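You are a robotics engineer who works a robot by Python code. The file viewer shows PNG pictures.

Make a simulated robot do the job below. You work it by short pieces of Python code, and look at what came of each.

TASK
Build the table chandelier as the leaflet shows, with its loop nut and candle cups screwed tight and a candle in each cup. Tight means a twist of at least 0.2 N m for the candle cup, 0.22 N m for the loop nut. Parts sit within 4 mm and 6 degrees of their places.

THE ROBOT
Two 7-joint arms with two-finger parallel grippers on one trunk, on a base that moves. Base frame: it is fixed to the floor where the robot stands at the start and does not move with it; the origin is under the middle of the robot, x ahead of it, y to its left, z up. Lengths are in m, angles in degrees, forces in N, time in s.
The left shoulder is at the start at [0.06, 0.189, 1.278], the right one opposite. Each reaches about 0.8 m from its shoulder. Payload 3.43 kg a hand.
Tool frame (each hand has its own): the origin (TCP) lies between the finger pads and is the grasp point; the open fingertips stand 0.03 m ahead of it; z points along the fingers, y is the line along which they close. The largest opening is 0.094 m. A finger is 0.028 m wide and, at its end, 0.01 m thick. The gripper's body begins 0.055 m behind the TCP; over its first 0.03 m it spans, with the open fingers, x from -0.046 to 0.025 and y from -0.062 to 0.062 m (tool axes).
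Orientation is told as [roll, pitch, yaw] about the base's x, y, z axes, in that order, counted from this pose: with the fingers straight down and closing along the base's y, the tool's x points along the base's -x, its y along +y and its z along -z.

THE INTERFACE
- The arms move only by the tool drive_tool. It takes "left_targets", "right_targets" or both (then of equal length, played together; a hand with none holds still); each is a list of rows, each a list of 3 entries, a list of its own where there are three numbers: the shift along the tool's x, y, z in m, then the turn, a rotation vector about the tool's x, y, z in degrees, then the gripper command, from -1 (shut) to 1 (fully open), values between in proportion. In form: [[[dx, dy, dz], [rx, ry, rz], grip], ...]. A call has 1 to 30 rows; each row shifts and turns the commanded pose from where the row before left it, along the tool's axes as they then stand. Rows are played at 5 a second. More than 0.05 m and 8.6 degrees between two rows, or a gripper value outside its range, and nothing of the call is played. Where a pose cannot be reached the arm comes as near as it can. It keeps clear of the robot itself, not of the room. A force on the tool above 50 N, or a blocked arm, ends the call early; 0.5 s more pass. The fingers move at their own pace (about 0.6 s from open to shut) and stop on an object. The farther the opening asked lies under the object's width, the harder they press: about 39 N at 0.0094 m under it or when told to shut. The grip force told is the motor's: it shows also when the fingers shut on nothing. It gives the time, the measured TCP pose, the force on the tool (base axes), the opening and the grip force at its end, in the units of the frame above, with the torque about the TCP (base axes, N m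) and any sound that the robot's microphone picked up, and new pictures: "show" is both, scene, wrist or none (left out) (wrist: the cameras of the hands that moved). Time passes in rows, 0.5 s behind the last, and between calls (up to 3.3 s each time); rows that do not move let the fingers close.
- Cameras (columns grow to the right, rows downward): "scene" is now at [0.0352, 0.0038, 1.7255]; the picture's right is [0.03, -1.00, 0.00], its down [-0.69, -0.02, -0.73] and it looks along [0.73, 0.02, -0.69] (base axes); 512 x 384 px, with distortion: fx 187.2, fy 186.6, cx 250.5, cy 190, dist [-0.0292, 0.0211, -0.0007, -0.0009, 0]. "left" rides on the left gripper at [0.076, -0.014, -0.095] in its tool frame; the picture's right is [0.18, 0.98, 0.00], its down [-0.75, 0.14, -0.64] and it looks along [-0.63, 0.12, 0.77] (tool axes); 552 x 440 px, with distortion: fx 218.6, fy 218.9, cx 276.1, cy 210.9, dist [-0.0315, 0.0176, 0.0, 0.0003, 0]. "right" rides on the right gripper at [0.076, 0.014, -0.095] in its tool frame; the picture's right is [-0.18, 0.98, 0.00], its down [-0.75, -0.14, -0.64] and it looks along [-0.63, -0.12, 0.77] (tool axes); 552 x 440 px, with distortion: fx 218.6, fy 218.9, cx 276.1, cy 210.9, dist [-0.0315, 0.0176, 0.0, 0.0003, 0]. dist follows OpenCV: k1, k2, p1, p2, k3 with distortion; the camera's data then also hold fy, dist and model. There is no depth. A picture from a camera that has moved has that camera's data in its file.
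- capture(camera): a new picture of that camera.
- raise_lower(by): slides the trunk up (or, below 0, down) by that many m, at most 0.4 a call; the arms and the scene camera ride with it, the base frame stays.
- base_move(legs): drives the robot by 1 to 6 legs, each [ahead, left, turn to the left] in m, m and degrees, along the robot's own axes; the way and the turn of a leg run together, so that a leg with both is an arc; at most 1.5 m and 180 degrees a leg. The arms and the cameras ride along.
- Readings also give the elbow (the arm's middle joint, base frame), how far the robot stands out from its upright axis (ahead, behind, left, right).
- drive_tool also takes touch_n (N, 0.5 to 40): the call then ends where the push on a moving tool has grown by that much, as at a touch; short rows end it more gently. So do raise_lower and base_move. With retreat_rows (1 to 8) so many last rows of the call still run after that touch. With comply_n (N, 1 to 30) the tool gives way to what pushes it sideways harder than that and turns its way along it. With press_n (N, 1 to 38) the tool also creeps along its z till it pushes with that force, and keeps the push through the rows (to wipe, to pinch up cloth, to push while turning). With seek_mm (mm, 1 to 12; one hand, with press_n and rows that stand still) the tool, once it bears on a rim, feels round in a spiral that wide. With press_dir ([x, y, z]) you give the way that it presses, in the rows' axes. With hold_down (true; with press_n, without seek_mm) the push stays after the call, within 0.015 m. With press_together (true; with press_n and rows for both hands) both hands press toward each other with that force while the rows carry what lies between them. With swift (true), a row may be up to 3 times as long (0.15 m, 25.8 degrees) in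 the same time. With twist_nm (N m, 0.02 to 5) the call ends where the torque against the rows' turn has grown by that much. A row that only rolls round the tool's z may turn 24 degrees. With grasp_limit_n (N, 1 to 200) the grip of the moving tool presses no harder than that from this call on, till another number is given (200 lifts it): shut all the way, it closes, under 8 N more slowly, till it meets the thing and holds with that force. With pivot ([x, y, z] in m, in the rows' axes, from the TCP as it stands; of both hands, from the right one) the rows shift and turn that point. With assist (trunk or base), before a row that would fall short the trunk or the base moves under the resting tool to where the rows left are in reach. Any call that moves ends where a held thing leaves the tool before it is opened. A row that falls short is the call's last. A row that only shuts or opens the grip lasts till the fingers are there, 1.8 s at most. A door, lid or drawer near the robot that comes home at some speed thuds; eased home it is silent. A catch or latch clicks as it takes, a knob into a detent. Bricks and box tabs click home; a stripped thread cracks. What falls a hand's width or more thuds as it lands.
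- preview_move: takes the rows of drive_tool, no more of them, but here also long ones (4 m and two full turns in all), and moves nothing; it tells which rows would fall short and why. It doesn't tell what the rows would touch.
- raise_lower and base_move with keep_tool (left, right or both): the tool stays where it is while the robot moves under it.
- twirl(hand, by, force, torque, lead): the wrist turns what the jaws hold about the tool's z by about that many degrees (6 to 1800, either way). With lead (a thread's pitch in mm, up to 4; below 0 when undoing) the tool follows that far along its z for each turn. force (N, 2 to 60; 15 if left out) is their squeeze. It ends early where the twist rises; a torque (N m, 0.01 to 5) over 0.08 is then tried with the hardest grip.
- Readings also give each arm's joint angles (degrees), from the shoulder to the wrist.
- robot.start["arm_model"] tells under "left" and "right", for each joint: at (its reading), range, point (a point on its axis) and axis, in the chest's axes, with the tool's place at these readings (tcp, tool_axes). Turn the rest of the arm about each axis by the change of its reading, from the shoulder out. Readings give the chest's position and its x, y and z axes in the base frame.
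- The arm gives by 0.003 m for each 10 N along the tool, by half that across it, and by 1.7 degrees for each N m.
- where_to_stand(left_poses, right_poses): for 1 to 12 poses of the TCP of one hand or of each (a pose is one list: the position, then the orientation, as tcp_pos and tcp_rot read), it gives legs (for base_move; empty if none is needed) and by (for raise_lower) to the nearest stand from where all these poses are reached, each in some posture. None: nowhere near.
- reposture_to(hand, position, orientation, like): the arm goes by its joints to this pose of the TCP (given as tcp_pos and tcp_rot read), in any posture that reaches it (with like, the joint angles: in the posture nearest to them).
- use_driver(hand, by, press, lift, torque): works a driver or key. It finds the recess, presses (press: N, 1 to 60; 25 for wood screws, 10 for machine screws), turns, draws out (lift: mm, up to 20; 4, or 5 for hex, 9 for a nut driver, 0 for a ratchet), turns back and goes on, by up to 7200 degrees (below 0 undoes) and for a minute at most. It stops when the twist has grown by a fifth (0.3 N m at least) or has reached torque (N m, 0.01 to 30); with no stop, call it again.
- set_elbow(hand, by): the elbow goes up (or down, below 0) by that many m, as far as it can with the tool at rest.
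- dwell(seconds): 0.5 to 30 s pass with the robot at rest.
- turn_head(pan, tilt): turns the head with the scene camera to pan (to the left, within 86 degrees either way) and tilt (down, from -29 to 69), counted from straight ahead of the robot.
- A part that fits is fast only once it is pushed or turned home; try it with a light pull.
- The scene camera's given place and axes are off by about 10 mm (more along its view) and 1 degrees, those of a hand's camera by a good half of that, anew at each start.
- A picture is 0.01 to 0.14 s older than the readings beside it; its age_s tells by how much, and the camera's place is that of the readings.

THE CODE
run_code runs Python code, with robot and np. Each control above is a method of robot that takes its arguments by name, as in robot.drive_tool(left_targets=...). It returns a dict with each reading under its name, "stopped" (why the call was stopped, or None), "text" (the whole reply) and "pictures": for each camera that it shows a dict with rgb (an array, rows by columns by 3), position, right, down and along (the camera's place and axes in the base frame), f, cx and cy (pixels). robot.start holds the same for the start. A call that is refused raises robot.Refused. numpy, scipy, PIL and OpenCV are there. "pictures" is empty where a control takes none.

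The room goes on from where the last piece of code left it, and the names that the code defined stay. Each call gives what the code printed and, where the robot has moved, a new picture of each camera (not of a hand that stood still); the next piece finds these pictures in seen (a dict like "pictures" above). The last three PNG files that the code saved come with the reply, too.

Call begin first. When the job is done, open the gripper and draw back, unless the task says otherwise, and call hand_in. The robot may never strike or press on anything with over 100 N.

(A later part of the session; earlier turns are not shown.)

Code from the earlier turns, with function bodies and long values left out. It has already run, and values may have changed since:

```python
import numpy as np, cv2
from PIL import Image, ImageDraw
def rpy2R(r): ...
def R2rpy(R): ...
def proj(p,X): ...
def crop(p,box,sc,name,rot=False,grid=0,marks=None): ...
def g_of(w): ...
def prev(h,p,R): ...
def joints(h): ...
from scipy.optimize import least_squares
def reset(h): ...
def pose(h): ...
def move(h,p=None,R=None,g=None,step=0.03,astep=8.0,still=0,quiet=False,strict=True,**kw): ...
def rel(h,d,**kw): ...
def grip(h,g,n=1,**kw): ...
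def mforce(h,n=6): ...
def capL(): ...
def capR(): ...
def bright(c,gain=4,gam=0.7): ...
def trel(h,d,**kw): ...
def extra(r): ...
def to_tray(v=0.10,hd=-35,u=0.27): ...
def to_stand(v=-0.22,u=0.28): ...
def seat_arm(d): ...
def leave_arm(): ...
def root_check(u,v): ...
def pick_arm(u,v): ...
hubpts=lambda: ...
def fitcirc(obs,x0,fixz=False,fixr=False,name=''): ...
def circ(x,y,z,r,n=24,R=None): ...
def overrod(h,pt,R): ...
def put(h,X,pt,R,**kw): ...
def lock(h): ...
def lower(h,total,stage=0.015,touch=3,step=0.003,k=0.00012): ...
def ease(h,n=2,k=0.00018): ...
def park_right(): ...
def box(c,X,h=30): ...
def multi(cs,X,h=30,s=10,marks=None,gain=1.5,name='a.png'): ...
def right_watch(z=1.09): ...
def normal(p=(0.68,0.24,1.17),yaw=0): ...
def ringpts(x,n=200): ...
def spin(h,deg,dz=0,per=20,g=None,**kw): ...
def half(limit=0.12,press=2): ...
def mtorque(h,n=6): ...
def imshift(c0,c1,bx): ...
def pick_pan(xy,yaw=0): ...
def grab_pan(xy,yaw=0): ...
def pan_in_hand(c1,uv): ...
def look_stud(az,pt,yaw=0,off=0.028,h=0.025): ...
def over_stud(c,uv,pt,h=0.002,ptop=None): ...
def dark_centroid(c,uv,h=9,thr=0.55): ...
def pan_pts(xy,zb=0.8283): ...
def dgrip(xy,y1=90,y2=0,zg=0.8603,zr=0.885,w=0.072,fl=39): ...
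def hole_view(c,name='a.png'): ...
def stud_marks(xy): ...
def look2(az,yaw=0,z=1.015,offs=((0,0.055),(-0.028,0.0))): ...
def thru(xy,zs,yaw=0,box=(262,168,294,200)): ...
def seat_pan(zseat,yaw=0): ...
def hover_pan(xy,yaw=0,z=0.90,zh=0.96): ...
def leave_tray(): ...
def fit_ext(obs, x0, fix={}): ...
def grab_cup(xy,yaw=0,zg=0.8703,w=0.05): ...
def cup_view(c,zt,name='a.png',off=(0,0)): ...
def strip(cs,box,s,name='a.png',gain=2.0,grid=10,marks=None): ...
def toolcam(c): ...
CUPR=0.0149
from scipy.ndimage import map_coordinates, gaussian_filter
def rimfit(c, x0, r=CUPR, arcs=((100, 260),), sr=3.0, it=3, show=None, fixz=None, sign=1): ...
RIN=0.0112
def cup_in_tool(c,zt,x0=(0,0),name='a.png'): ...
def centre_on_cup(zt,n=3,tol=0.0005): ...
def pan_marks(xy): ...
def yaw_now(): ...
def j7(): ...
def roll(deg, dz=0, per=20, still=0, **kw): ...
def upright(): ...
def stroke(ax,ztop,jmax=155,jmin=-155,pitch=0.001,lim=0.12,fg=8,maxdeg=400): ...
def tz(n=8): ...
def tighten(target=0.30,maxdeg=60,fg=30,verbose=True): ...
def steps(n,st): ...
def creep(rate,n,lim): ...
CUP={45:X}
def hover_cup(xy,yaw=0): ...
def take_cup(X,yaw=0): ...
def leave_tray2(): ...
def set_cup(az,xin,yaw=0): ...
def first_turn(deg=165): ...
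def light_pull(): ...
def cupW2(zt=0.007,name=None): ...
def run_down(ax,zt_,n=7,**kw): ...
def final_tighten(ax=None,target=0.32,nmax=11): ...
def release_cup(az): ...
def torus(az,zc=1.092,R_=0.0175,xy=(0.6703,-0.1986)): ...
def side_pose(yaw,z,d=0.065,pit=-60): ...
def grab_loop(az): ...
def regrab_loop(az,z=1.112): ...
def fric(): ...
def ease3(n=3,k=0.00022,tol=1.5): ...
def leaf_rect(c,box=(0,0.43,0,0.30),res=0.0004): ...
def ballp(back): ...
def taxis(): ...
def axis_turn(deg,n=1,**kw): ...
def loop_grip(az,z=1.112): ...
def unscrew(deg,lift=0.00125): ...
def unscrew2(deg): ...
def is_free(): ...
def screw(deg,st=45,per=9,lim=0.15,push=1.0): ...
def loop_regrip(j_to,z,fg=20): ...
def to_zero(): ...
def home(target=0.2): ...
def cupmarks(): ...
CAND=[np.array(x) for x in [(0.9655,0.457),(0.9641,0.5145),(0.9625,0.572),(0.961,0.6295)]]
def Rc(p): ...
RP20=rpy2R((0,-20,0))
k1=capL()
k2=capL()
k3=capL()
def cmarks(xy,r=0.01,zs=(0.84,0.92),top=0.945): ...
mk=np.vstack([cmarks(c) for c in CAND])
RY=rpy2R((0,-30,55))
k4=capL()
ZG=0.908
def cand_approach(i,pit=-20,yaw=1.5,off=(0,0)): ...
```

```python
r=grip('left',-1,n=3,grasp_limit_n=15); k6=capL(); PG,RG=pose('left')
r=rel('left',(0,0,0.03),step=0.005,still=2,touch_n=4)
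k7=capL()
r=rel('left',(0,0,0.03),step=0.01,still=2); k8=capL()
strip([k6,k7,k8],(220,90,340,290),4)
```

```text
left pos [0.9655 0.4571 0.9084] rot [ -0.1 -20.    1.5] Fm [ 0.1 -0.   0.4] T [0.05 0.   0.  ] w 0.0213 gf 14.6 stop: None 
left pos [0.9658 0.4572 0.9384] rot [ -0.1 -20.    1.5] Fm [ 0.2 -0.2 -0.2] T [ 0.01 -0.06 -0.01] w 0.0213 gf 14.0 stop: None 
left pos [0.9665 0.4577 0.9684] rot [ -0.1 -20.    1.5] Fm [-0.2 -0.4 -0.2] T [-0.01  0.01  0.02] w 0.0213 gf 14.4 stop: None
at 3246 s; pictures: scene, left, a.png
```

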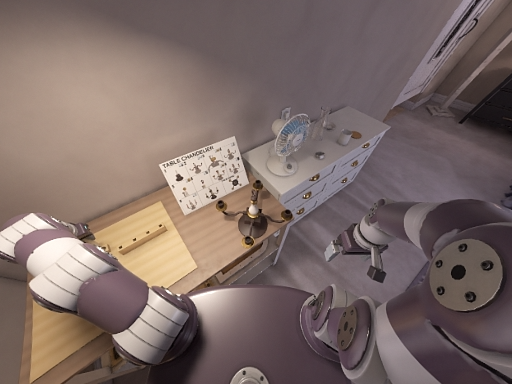

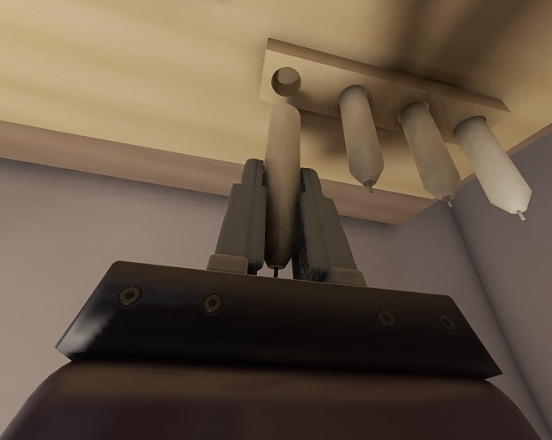

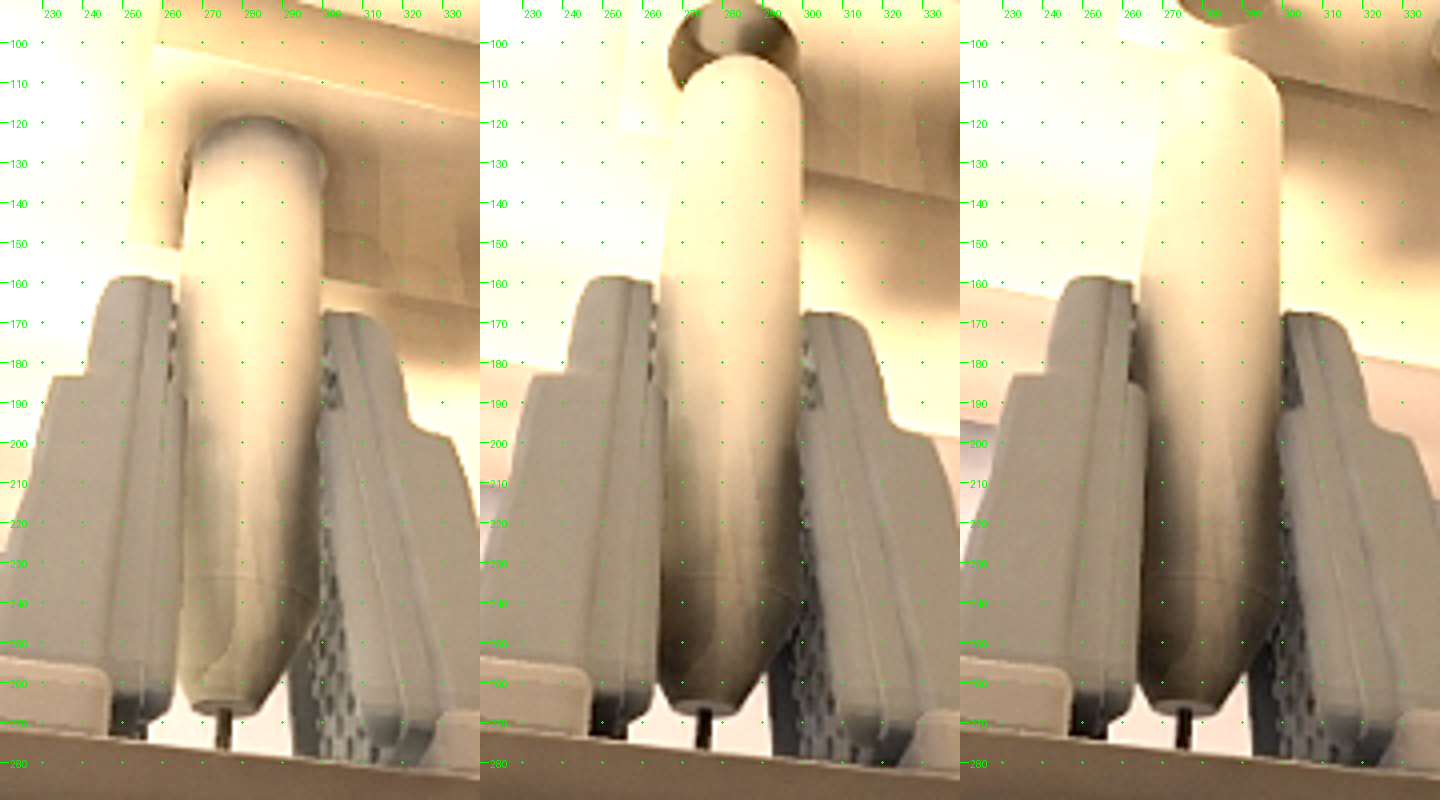

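```python
def heldmarks(c,L=0.080,r=0.0108,d=(0,0)):
    p,R=c['tcp']; Rv=R@RG.T   # rotation of candle since grasp
    pts=np.vstack([circ(d[0],d[1],z,r,n=24) for z in (-L,0.017)])
    return p+pts@Rv.T
c=k7
crop(bright(c,1.2),(255,85,315,145),14,'a.png',grid=5,marks=proj(c,heldmarks(c)))
c=k6
crop(bright(c,1.2),(245,215,315,285),12,'b.png',grid=5,marks=proj(c,heldmarks(c)))
```

```text
at 3246 s; pictures: a.png, b.png
```

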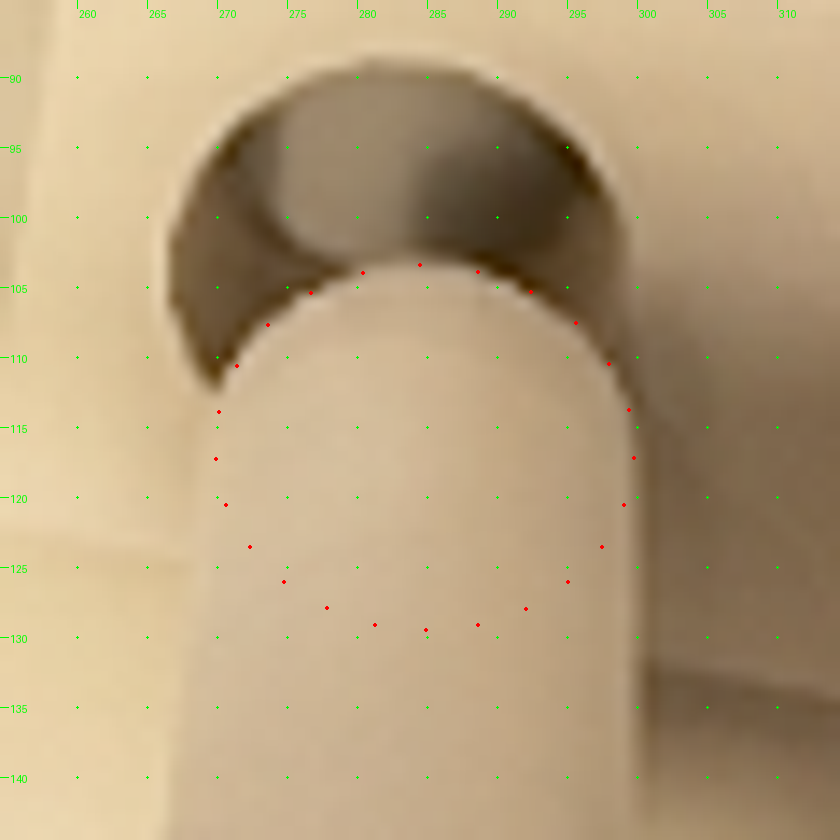

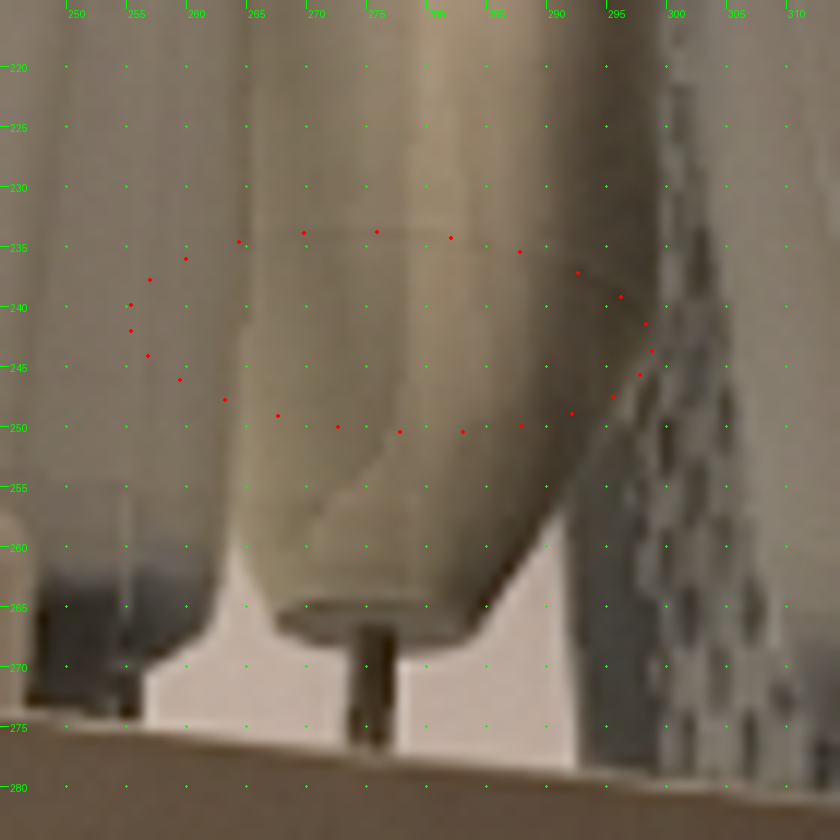

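```python
def RPY(pit,yaw): return rpy2R((0,pit,yaw))
def leave_c(pit=-20):
    p,R=pose('left'); move('left',(p[0]-0.01,p[1],1.05),R,quiet=True)
    move('left',(0.82,0.35,1.13),RPY(pit,0),quiet=True)
    move('left',(0.78,0.18,1.17),RPY(pit,-20))
leave_c()
```

```text
left pos [0.78   0.1796 1.1699] rot [  0.1 -20.  -20.1] F [0.7 0.2 0.6] T [ 0.    0.   -0.01] w 0.0213 gf 14.1 stop: None
at 3251 s; pictures: scene, left
```

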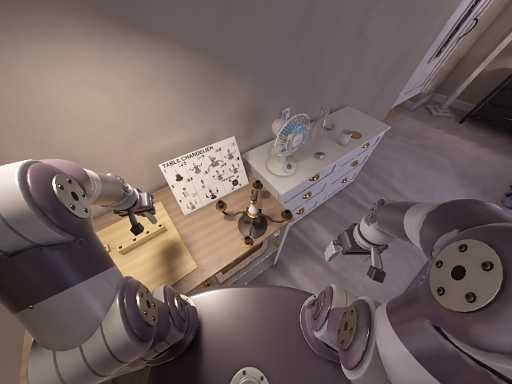

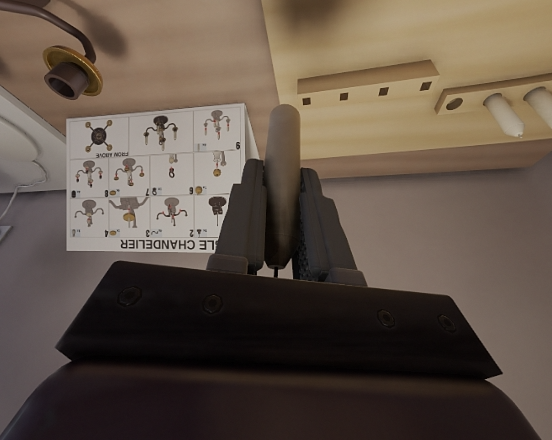

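```python
joints('left')
r=robot.dwell(seconds=0.5); print(r['text'])
```

```text
[29.9, -6.2, 32.3, 113.3, 12.5, 21.6, -25.0] elbow [0.513 0.225 1.55 ] chest z 1.2609
clock: 3251.3
left_tcp_pos: [0.697, 0.3936, 1.1698]
left_tcp_rot: [0.2, -20.0, -3.7]
left_contact_force: [0.9, 0.2, 0.7]
left_mean force: [0.04, 0.07, -0.38]
left_ft_torque: [-0.01, -0.01, 0.0]
left_grip_width: 0.0213
left_finger_force: 14.5
left_joint angles: [29.9, -6.2, 32.3, 113.2, 12.6, 21.6, -25.1]
left_elbow: [0.4277, 0.3614, 1.5495]
right_tcp_pos: [0.3418, -0.1535, 1.1851]
right_tcp_rot: [-0.2, 0.0, -19.8]
right_contact_force: [-0.3, 0.3, -0.3]
right_mean force: [-0.26, -0.04, 0.02]
right_ft_torque: [0.02, -0.01, 0.0]
right_grip_width: 0.094
right_finger_force: 0.1
right_joint angles: [30.0, -16.8, 15.7, 140.7, -0.3, 40.3, -29.4]
right_elbow: [0.2081, 0.002, 1.5725]
trunk travel left (down, up): [-0.836, 0.154]
robot x, y, heading: [0.2286, 0.1864, -19.5]
stands out: [0.403, 0.26, 0.399, 0.345]
chest position: [0.2263, 0.1871, 1.261]
chest axes: [[0.943, -0.3329, -0.0004], [0.3329, 0.943, -0.0002], [0.0004, 0.0001, 1.0]]
head pan, tilt: [0.1, 50.0]
stops so far: 3
at 3251 s; pictures: scene
```

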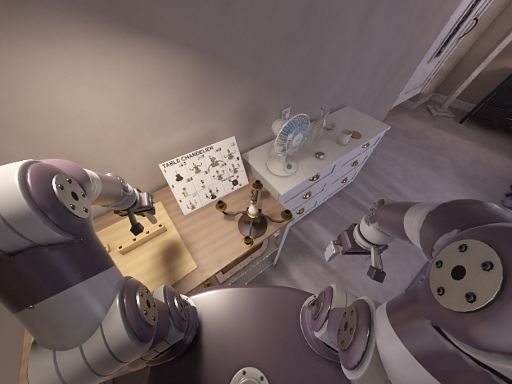

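```python
to_stand(-0.25)
print(pose('left')[0], yaw_now())
prev('left',(0.78,0.0,1.14),RPY(-20,0))
prev('left',np.r_[CUP[-45][:2],1.10],RPY(-20,0))
prev('left',np.r_[CUP[-45][:2],1.04],RPY(-20,0))
```

```text
base (array([0.269, 0.104]), -0.2) None {} F [ 0.4 -0.5 -0.5] [-0.9 -0.2 -0.5]
base (array([ 0.28 , -0.264]), 0.2) None {} F [ 0.7  0.6 -0.3] [0.3 0.4 0.1]
[0.6555 0.0872 1.1713] 15.79999999999999
every row is in reach
every row is in reach
every row is in reach
at 3256 s; pictures: scene, right, left
```

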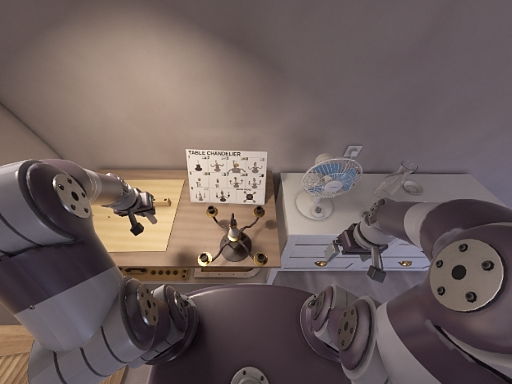

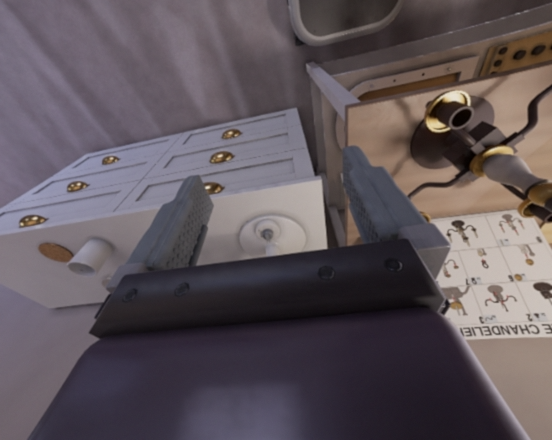

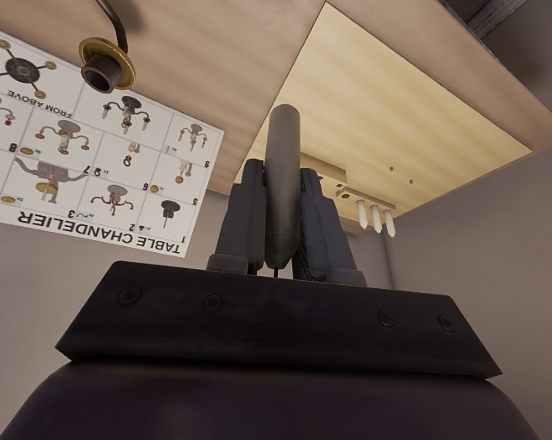

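```python
RCUPV=lambda yaw: rpy2R((0,0,yaw))@rpy2R((0,0,-1.5))@np.eye(3)  # unused
def Rhold(yaw):
    # orientation that keeps the held candle as upright as it stood, turned to this yaw
    a=np.radians(yaw-R2rpy(RG)[2]); Z=np.array([[np.cos(a),-np.sin(a),0],[np.sin(a),np.cos(a),0],[0,0,1]]); return Z@RG
RH=Rhold(0); print(R2rpy(RH))
move('left',(0.78,0.02,1.14),RH,quiet=True)
move('left',(0.79,-0.30,1.13),RH,quiet=True)
tg=np.r_[CUP[-45][:2],CUP[-45][2]+0.08+0.015]
move('left',tg+[0,0,0.01],RH,quiet=True); reset('left'); capL()
move('left',tg,RH,still=2); k1=capL()
def cupmarks(X): return np.vstack([circ(*X,CUPR,n=24),circ(*X,RIN,n=24)])
crop(bright(k1,1.8,0.8),(245,60,325,140),11,'a.png',grid=5,marks=proj(k1,np.vstack([cupmarks(CUP[-45]),heldmarks(k1,r=0.011)])))
```

```text
[ -0.1145 -19.9863  -0.    ]
left pos [ 0.7809 -0.3103  1.0835] rot [ -0. -20.  -0.] Fm [ 0.4  0.  -0.5] T [-0.04 -0.03  0.02] w 0.0213 gf 14.3 stop: None
at 3263 s; pictures: scene, left, a.png
```

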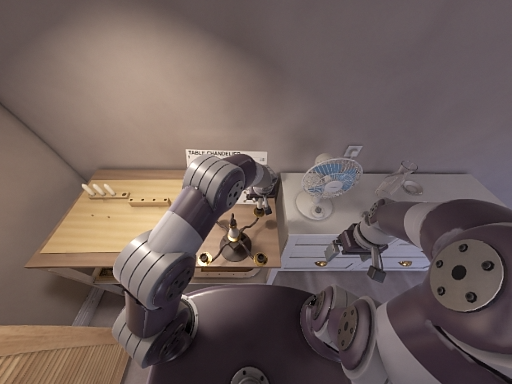

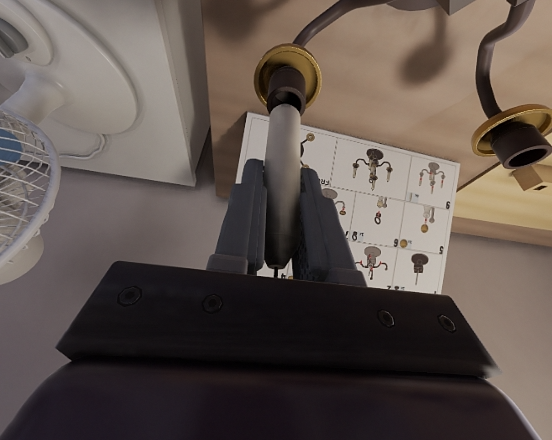

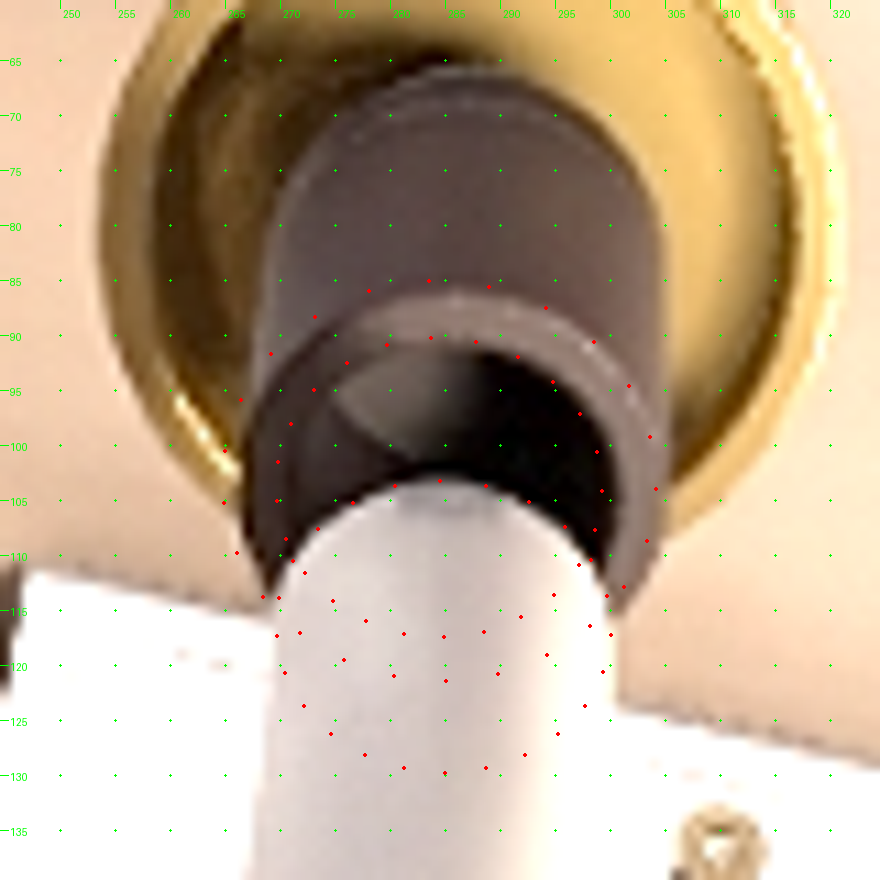

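```python
def edgefit(c,x0,sets,sr=2.5,it=3):
    # sets: (radius, azimuths deg (W), sign: +1 lighter outside, -1 darker outside, 0 any); fits u,v at fixed z
    g=np.log(gaussian_filter(c['rgb'].astype(float).mean(2),0.5)+10); x=np.array(x0,float)
    P3=lambda x,rad,a: np.c_[x[0]+rad*np.cos(a),x[1]+rad*np.sin(a),np.full(len(a),x[2])]
    for k in range(it):
        O=[]
        for rad,ad,sg in sets:
            a=np.radians(ad); q=proj(c,P3(x,rad,a)); q2=proj(c,P3(x,rad,a+0.01)); cq=proj(c,x); t=q2-q; n=np.c_[t[:,1],-t[:,0]]; n/=np.linalg.norm(n,axis=1)[:,None]; n*=np.sign(((q-cq)*n).sum(1))[:,None]
            s=np.arange(-sr,sr+0.01,0.1)*(1 if k==0 else 0.6)
            P=q[:,None,:]+s[None,:,None]*n[:,None,:]
            f=lambda P: map_coordinates(g,[P[...,1],P[...,0]],order=3)
            d=f(P+0.5*n[:,None,:])-f(P-0.5*n[:,None,:]); d=np.abs(d) if sg==0 else d*sg; j=d.argmax(1)
            O.append((rad,a,P[np.arange(len(a)),j],n,d.max(1)))
        def res(y): return np.concatenate([((proj(c,P3(np.r_[y[:2],x[2]],rad+y[2],a))-P)*n).sum(1)*np.clip(w/0.15,0,1) for rad,a,P,n,w in O]+[[y[2]*1000]])
        s_=least_squares(res,np.r_[x[:2],0.],x_scale=0.001,loss='soft_l1',f_scale=0.3,jac='3-point'); x[:2]=s_.x[:2]
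    return x,s_.x[2],np.sqrt(np.mean(s_.fun**2))
def cupfit(c,X0,yaw=0,span=95):
    return edgefit(c,X0,[(0.0115,yaw+180+np.arange(-span,span+1,5.),1)])
X,dr,e=cupfit(k1,CUP[-45]); print(X,dr,e)
tg=np.r_[X[:2],X[2]+0.08+0.004]
move('left',tg,RH,still=2,step=0.005,touch_n=2); k2=capL()
X2,dr,e=cupfit(k2,X,span=70); print(X2,dr,e, k2['tcp'][0])
crop(bright(k2,1.8,0.8),(255,80,315,140),14,'a.png',grid=5,marks=proj(k2,np.vstack([circ(*X2,0.0115,n=24),circ(*X2,CUPR,n=24)])))
```

```text
[ 0.7815 -0.3101  0.9886] 0.00014459880311127148 0.32754935750324976
left pos [ 0.7816 -0.3101  1.0726] rot [ -0.1 -20.   -0. ] Fm [ 0.2 -0.2 -0.3] T [-0.01  0.01 -0.04] w 0.0213 gf 14.1 stop: None 
[ 0.7805 -0.3104  0.9886] 0.0001769903427103137 0.45644106372419546 [ 0.7816 -0.31    1.0726]
at 3264 s; pictures: scene, left, a.png
```

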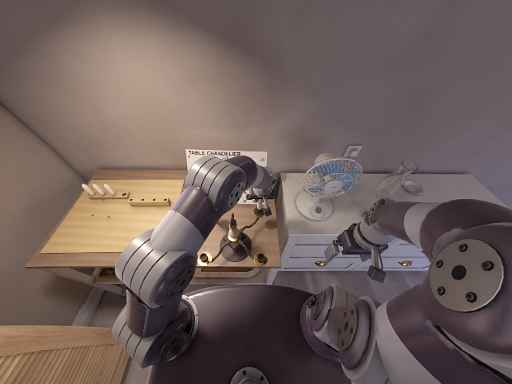

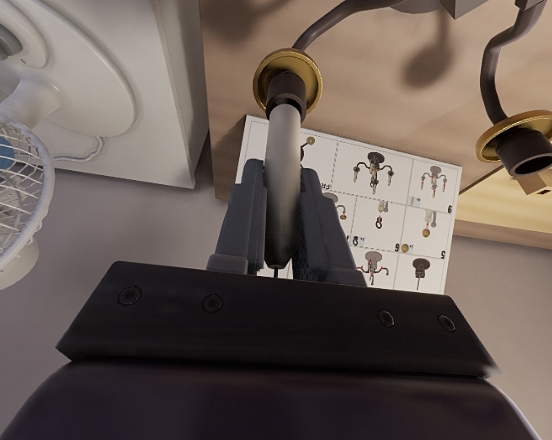

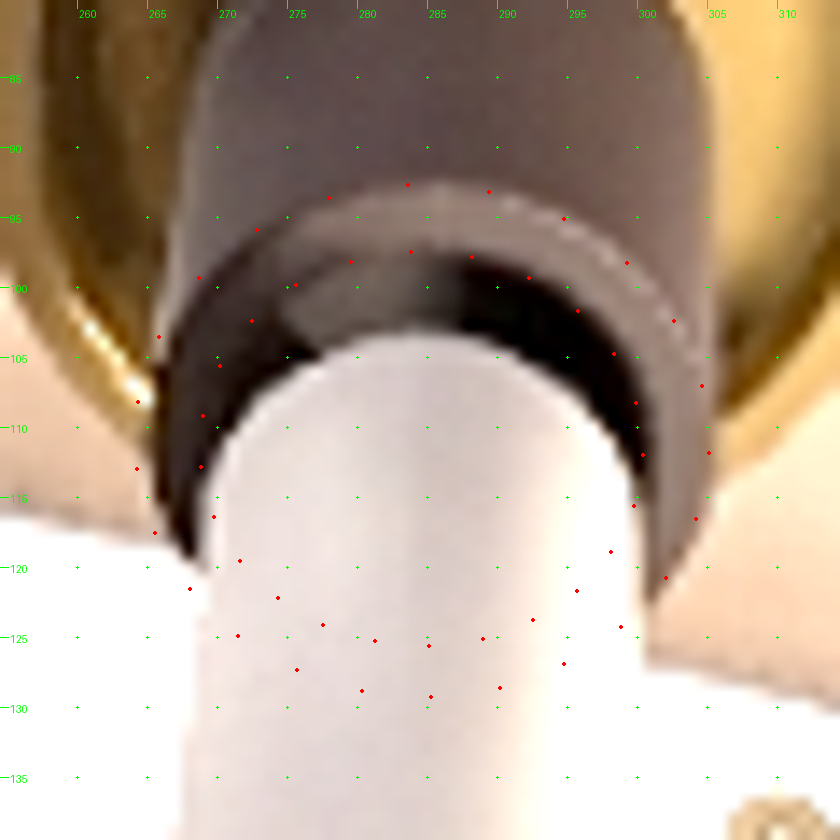

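```python
move('left',(0.7810,-0.3097,1.0715),RH,still=2); k2=capL()
r=move('left',(0.7810,-0.3097,1.0625),RH,step=0.001,still=2,touch_n=2); k3=capL()
strip([k2,k3],(255,80,315,150),10)
```

```text
left pos [ 0.7811 -0.3099  1.0718] rot [ -0.1 -20.   -0. ] Fm [-0.2  0.4 -0.8] T [0.03 0.   0.01] w 0.0213 gf 13.9 stop: None 
left pos [ 0.7811 -0.3109  1.0658] rot [  0.4 -19.9  -0. ] F [-0.2  1.3 -0.6] T [ 0.11 -0.02  0.02] w 0.0213 gf 13.4 stop: stopped in row 9 (left hand): the force on the tool changed by as much as was asked; the commanded pose now lies on the row's line, as far along as the tool got
at 3267 s; pictures: scene, left, a.png
```

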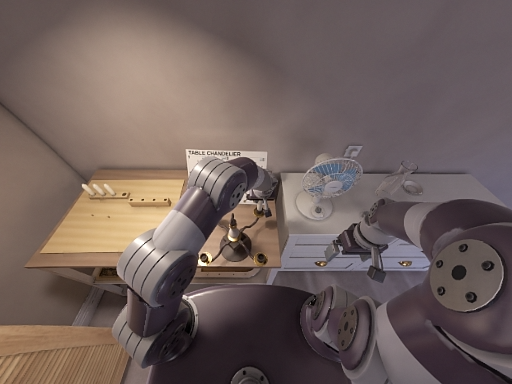

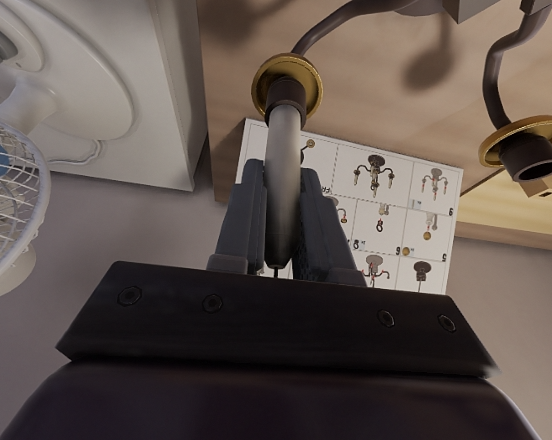

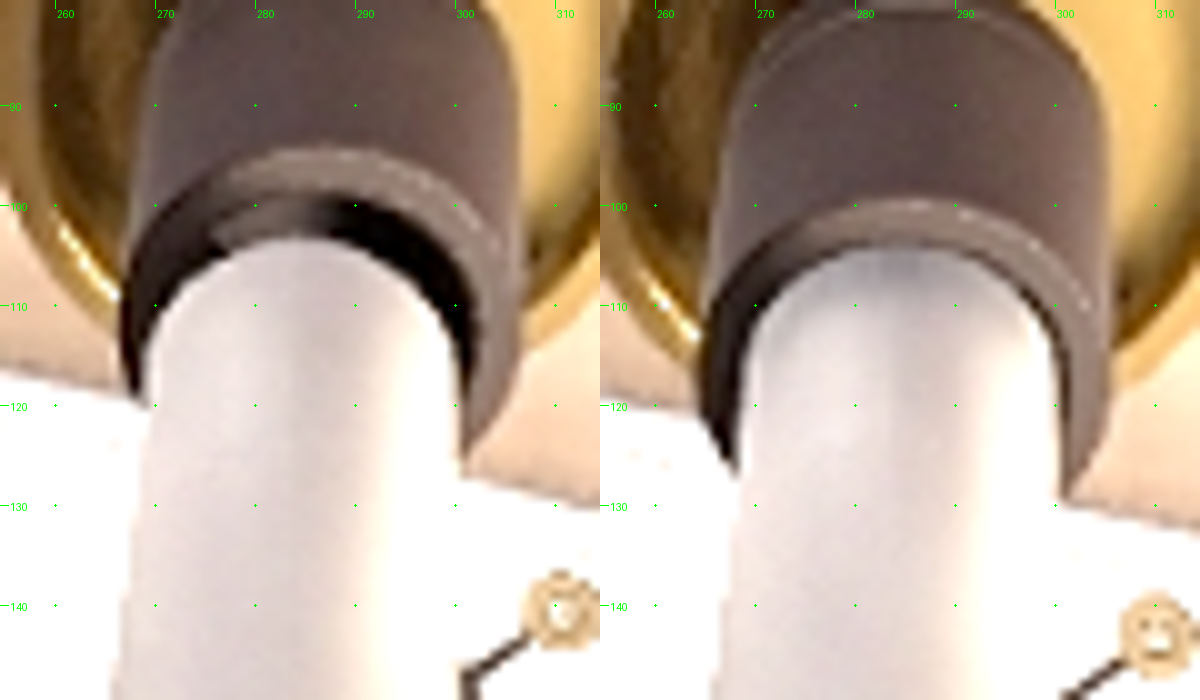

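```python
def sink(n,dz=0.002,fz=2.5,k=0.0004):
    for i in range(n):
        f=mforce('left',4)
        p,R=pose('left'); print(p.round(4),f.round(1))
        if f[2]>fz: return False
        lat=np.where(np.abs(f[:2])>0.6,np.clip(f[:2],-2,2)*k,0)
        r=rel('left',np.r_[lat,-dz],step=0.001,still=2,quiet=True,touch_n=4)
        if r['stopped'] or extra(r): print('  stop',r['stopped'] and r['stopped'][:40],extra(r))
    return True
print(mforce('left',4))
rel('left',(0,0.0007,0),still=2)
sink(5)
k4=capL(); strip([k3,k4],(255,80,315,150),10)
```

```text
[-0.0924  0.9556 -0.47  ]
left pos [ 0.7814 -0.3107  1.0658] rot [  0.2 -19.9   0.1] Fm [-0.2 -0.2 -0.2] T [ 0.02  0.   -0.01] w 0.0213 gf 13.9 stop: None 
[ 0.7814 -0.3107  1.0658] [ 0.1  0.4 -0.5]
[ 0.7816 -0.3104  1.0643] [ 0.2 -0.1 -0.5]
[ 0.7814 -0.3105  1.0623] [-0.3  0.6 -0.3]
[ 0.7814 -0.3104  1.0603] [ 0.  -0.3 -0.4]
[ 0.7813 -0.3106  1.0583] [-0.2 -0.2 -0.7]
at 3280 s; pictures: scene, left, a.png
```

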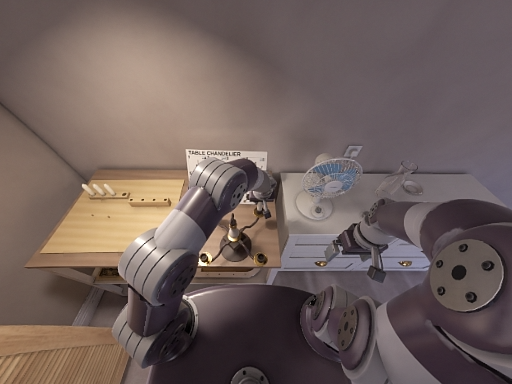

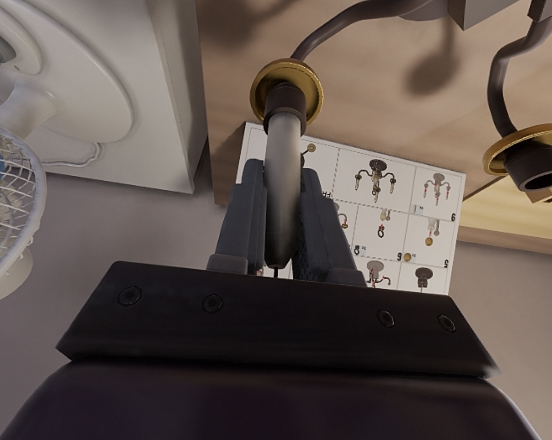

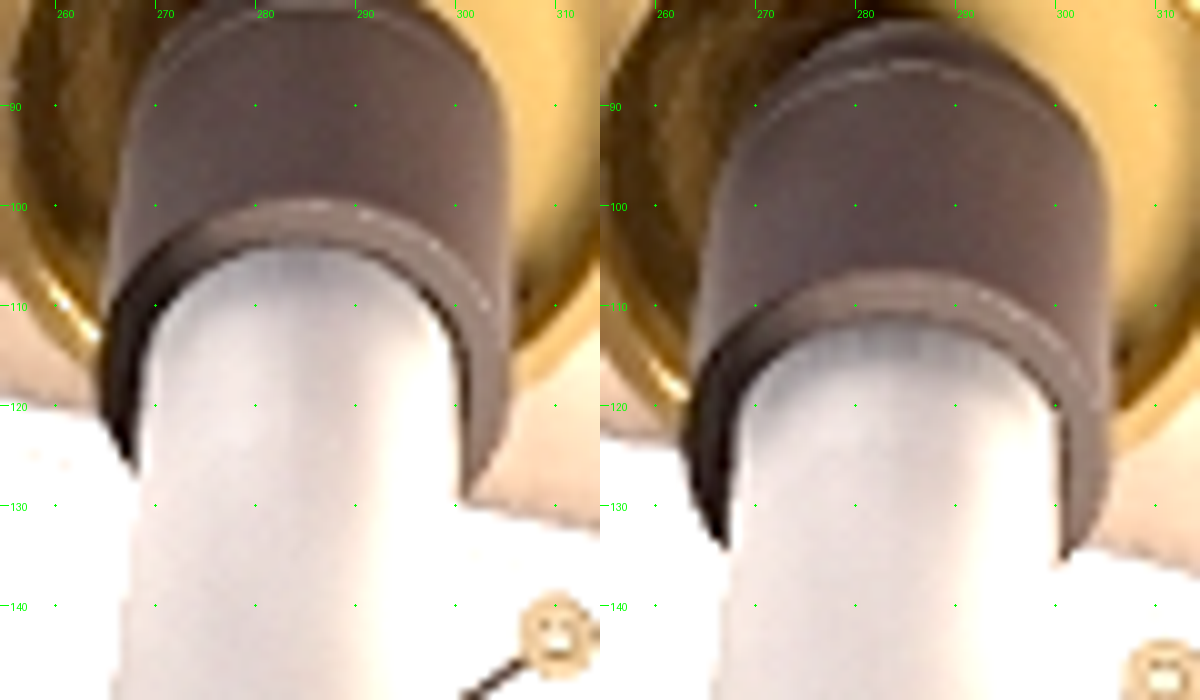

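```python
ok=sink(10,dz=0.0015,fz=1.5)
print(ok,pose('left')[0],mforce('left',4))
k5=capL(); strip([k4,k5],(255,80,315,150),10)
```

```text
[ 0.7813 -0.3107  1.0566] [ 0.2 -0.  -0.4]
[ 0.7814 -0.3107  1.0552] [ 0.  -0.2 -0.1]
[ 0.7814 -0.3107  1.0538] [ 0.   0.  -0.4]
[ 0.7817 -0.3105  1.0523] [-0.  -0.1 -0.3]
[ 0.7816 -0.3104  1.0508] [ 0.6 -0.1 -0.2]
[ 0.7814 -0.3105  1.0492] [ 0.2 -0.1 -0.6]
[ 0.7813 -0.3104  1.0477] [-0.   0.2 -0.1]
[ 0.7812 -0.3103  1.0461] [ 0.5 -0.2  0.1]
left pos [ 0.7808 -0.3099  1.045 ] rot [ -0.3 -19.9   0.2] Fm [ 2.6 -1.   3.7] T [-0.04 -0.02 -0.02] w 0.0212 gf 13.7 stop: stopped in row 4 (left hand): the force on the tool changed by as much as was asked; the commanded pose now lies on the row's line, as far along as the tool got 
  stop stopped in row 4 (left hand): the force  {}
[ 0.7808 -0.3099  1.045 ] [ 0.5 -0.1  0.7]
[ 0.7808 -0.3103  1.0445] [0.9 0.2 2.2]
False [ 0.7808 -0.3103  1.0445] [ 0.8246 -0.5259  2.65  ]
at 3299 s; pictures: scene, left, a.png
```

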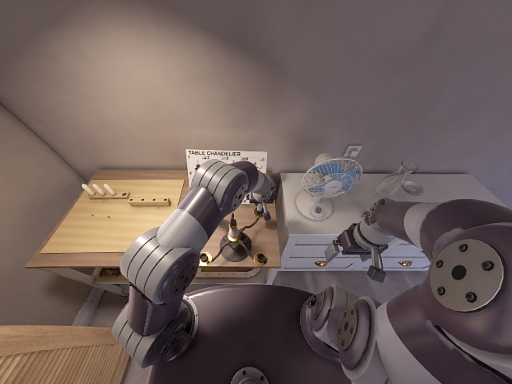

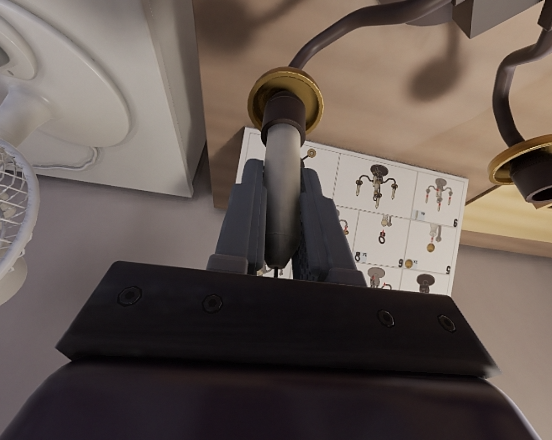

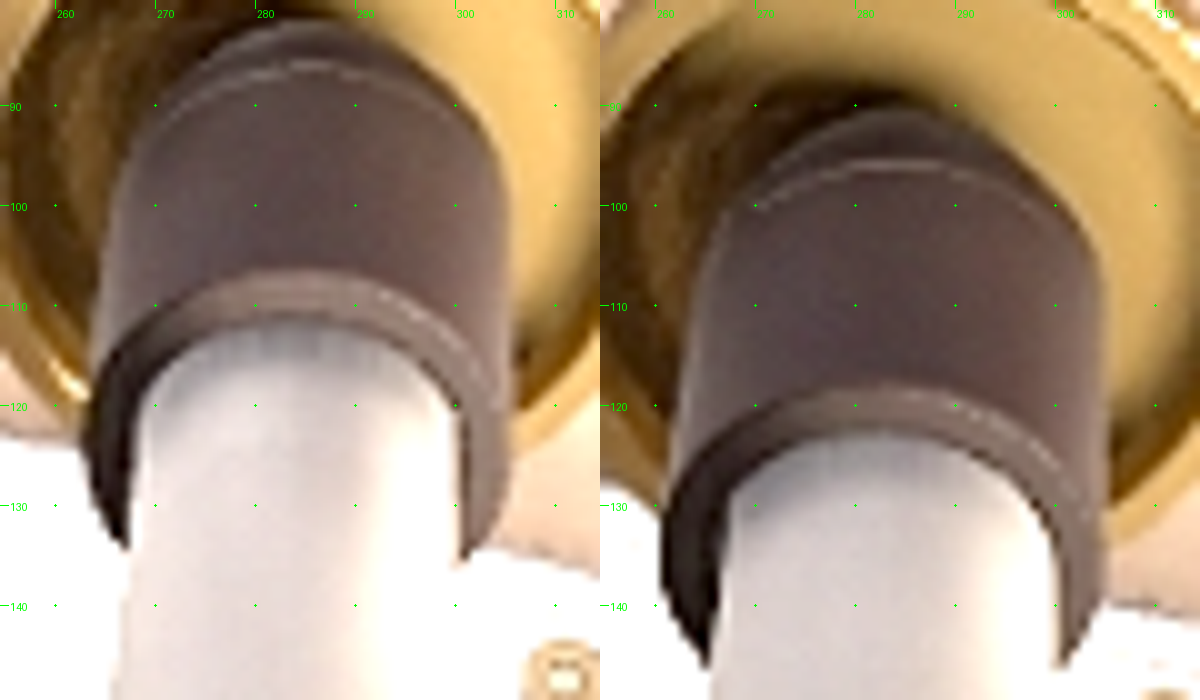

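```python
def cand_release():
    grip('left',g_of(0.026)); grip('left',g_of(0.045))
    r=trel('left',(0,0,-0.085),step=0.015,still=1,touch_n=3)
    return capL()
k6=cand_release()
multi([k6],np.r_[CUP[-45][:2],1.02],h=70,s=6,marks=cmarks(CUP[-45][:2]+[0,0.0005],0.011,(0.9885,0.966+0.0967),0.966+0.1167),gain=1.3)
```

```text
left pos [ 0.7807 -0.3101  1.0446] rot [ -0.3 -19.9   0.2] Fm [ 0.1 -0.2  1.1] T [-0.04 -0.01  0.01] w 0.0263 gf 0.0 stop: None 
left pos [ 0.7806 -0.3101  1.0445] rot [ -0.2 -19.9   0.1] Fm [ 0.  -0.2 -0.2] T [ 0.   -0.05  0.01] w 0.0452 gf 0.0 stop: None 
left pos [ 0.7515 -0.3099  1.1242] rot [ -0.2 -20.1   0.1] F [ 0.  -0.2 -0.1] T [0.02 0.02 0.03] w 0.0452 gf 0.1 stop: None
at 3304 s; pictures: scene, left, a.png
```

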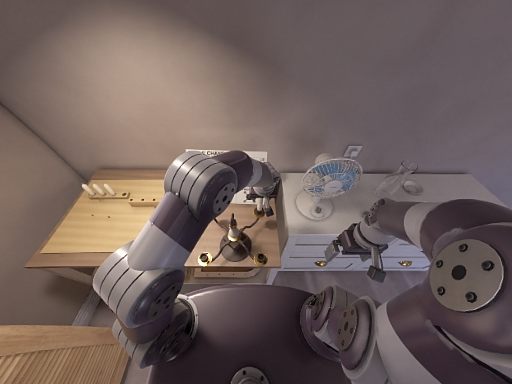

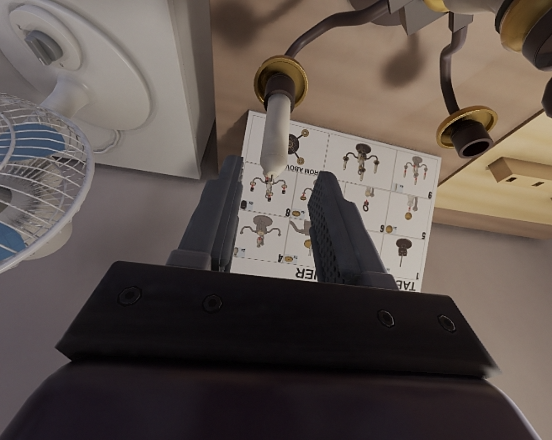

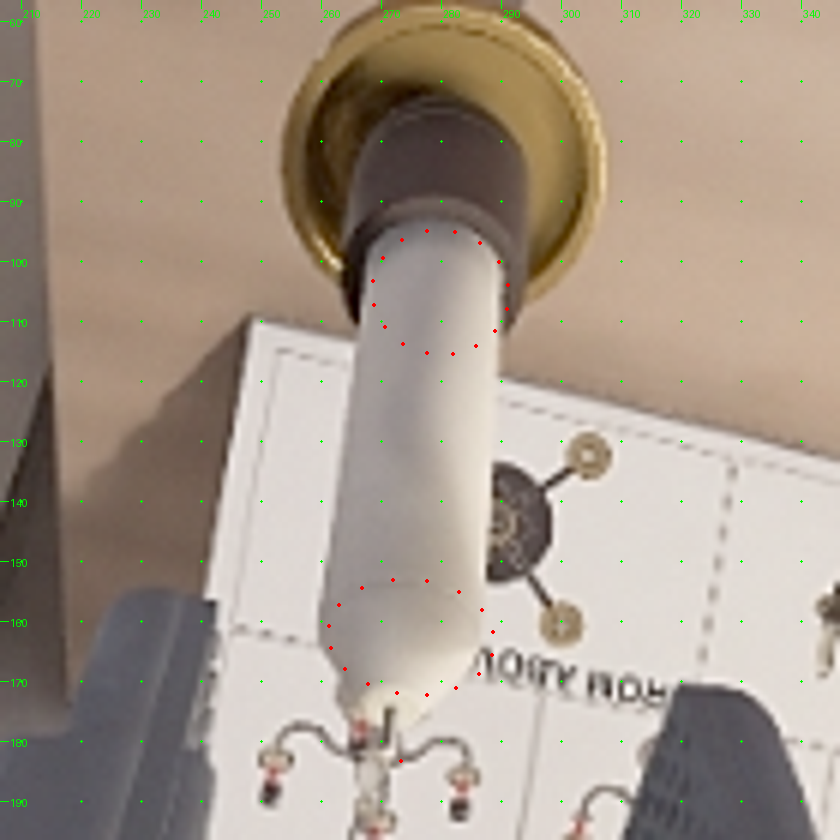

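```python
p,R=pose('left'); move('left',(p[0],p[1],1.18),R,quiet=True)
move('left',(0.72,-0.05,1.18),RPY(-10,0),quiet=True)
move('left',(0.66,0.05,1.17),(0,0,-10),quiet=True)
to_tray(0.12)
move('left',(0.78,0.35,1.08),(0,0,0),quiet=True)
move('left',np.r_[CAND[1]+[-0.035,0],1.01],RPY(-20,1.5),quiet=True)
k5=cand_approach(1)
```

```text
base (array([0.266, 0.122]), -0.1) None {} F [-0.7  0.2 -0.1] [ 0.3  0.2 -0.7]
base (array([0.274, 0.118]), -35.8) None {} F [-0.7 -0.1 -0.1] [0.5 0.5 0.3]
left pos [0.9639 0.5147 0.9075] rot [ -0.  -20.1   1.5] Fm [-0.3 -0.1  0. ] T [ 0.03 -0.01 -0.02] w 0.0365 gf 0.0 stop: None
at 3324 s; pictures: scene, right, left, a.png
```

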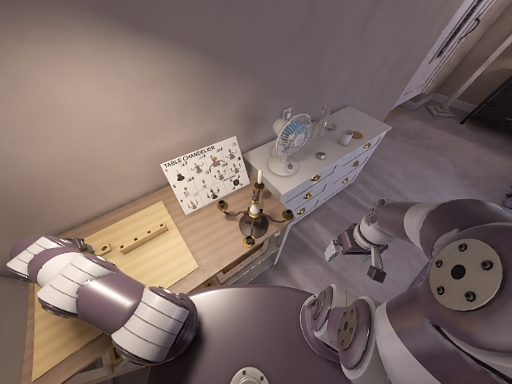

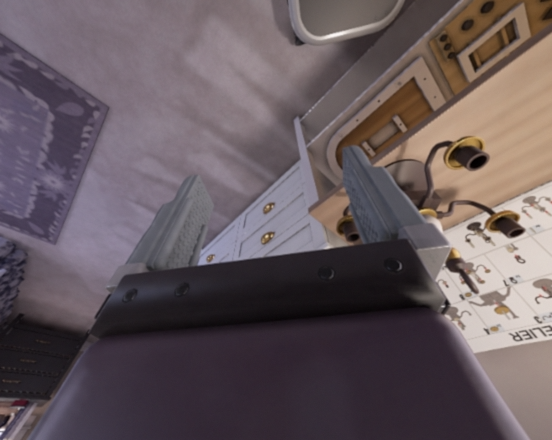

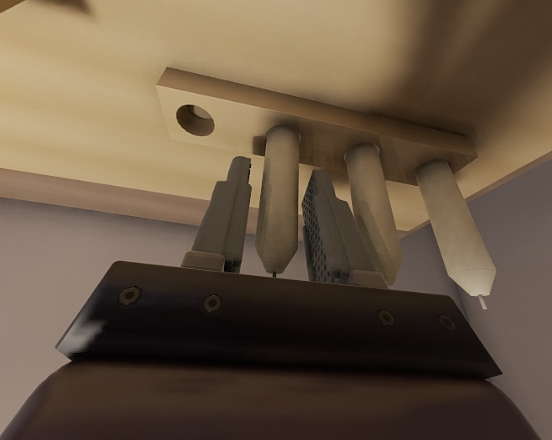

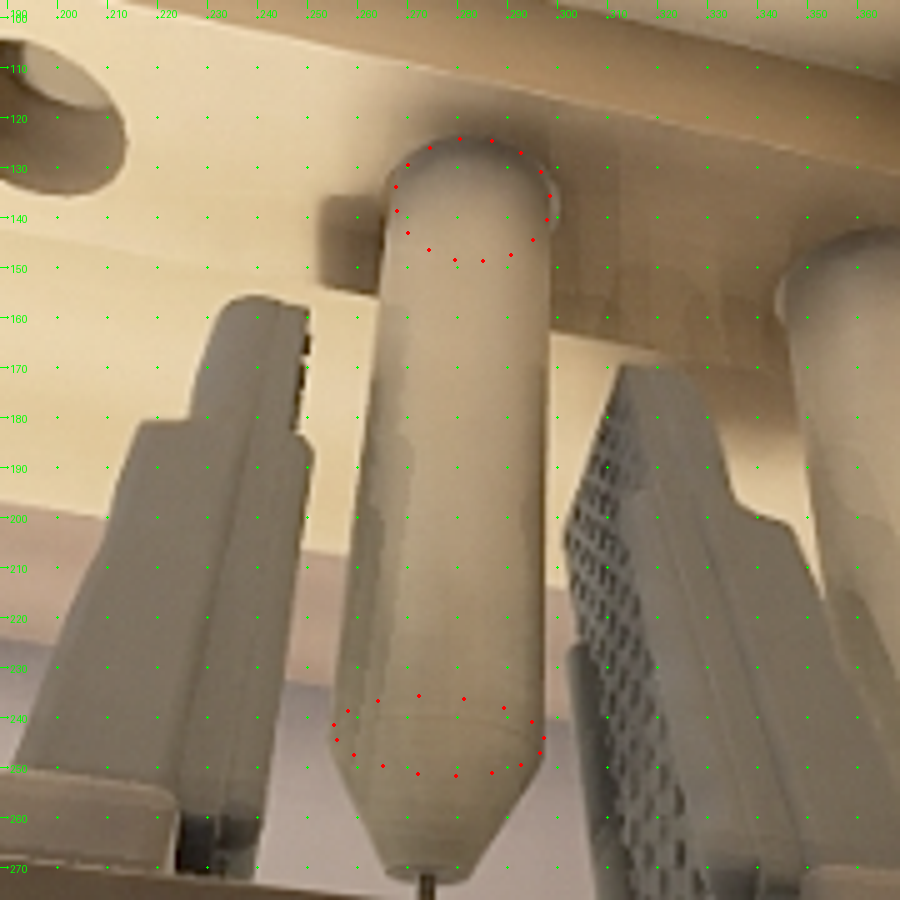

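```python
def cand_pick():
    global PG,RG,LC_,FOOT
    grip('left',-1,n=3,grasp_limit_n=15); capL(); PG,RG=pose('left'); LC_=PG[2]-0.8283
    r=rel('left',(0,0,0.03),step=0.005,still=2,touch_n=4)
    c=capL(); p,R=c['tcp']; yaw=R2rpy(R)[2]
    X0=p+R@RG.T@np.array([0.0005,0,-LC_])
    X,dr,e=edgefit(c,X0,[(0.011,yaw+180+np.arange(-65,66,5.),-1)],sr=3)
    FOOT=R.T@(X-p); print('L',round(LC_,4),'foot off',(X-p).round(4),round(dr,4),round(e,2))
    u,v=proj(c,X).astype(int)
    crop(bright(c,1.2),(u-30,v-32,u+30,v+28),12,'a.png',grid=5,marks=proj(c,circ(*X,0.011,n=24)))
    rel('left',(0,0,0.03),step=0.01)
    return c
k7=cand_pick()
```

```text
left pos [0.9635 0.5148 0.9072] rot [ -0.1 -20.    1.6] Fm [-0.3  0.2  0.1] T [0.   0.01 0.01] w 0.0246 gf 12.5 stop: None 
left pos [0.9632 0.5144 0.937 ] rot [ -0.1 -20.    1.6] Fm [ 0.1 -0.1 -0. ] T [-0.02  0.02  0.  ] w 0.0246 gf 13.4 stop: None 
L 0.0788 foot off [ 0.0029  0.0003 -0.0788] -0.0003 0.14
left pos [0.9628 0.5141 0.9667] rot [ -0.1 -20.    1.6] F [0.3 0.2 0. ] T [-0.01  0.    0.  ] w 0.0246 gf 12.7 stop: None
at 3328 s; pictures: scene, left, a.png
```

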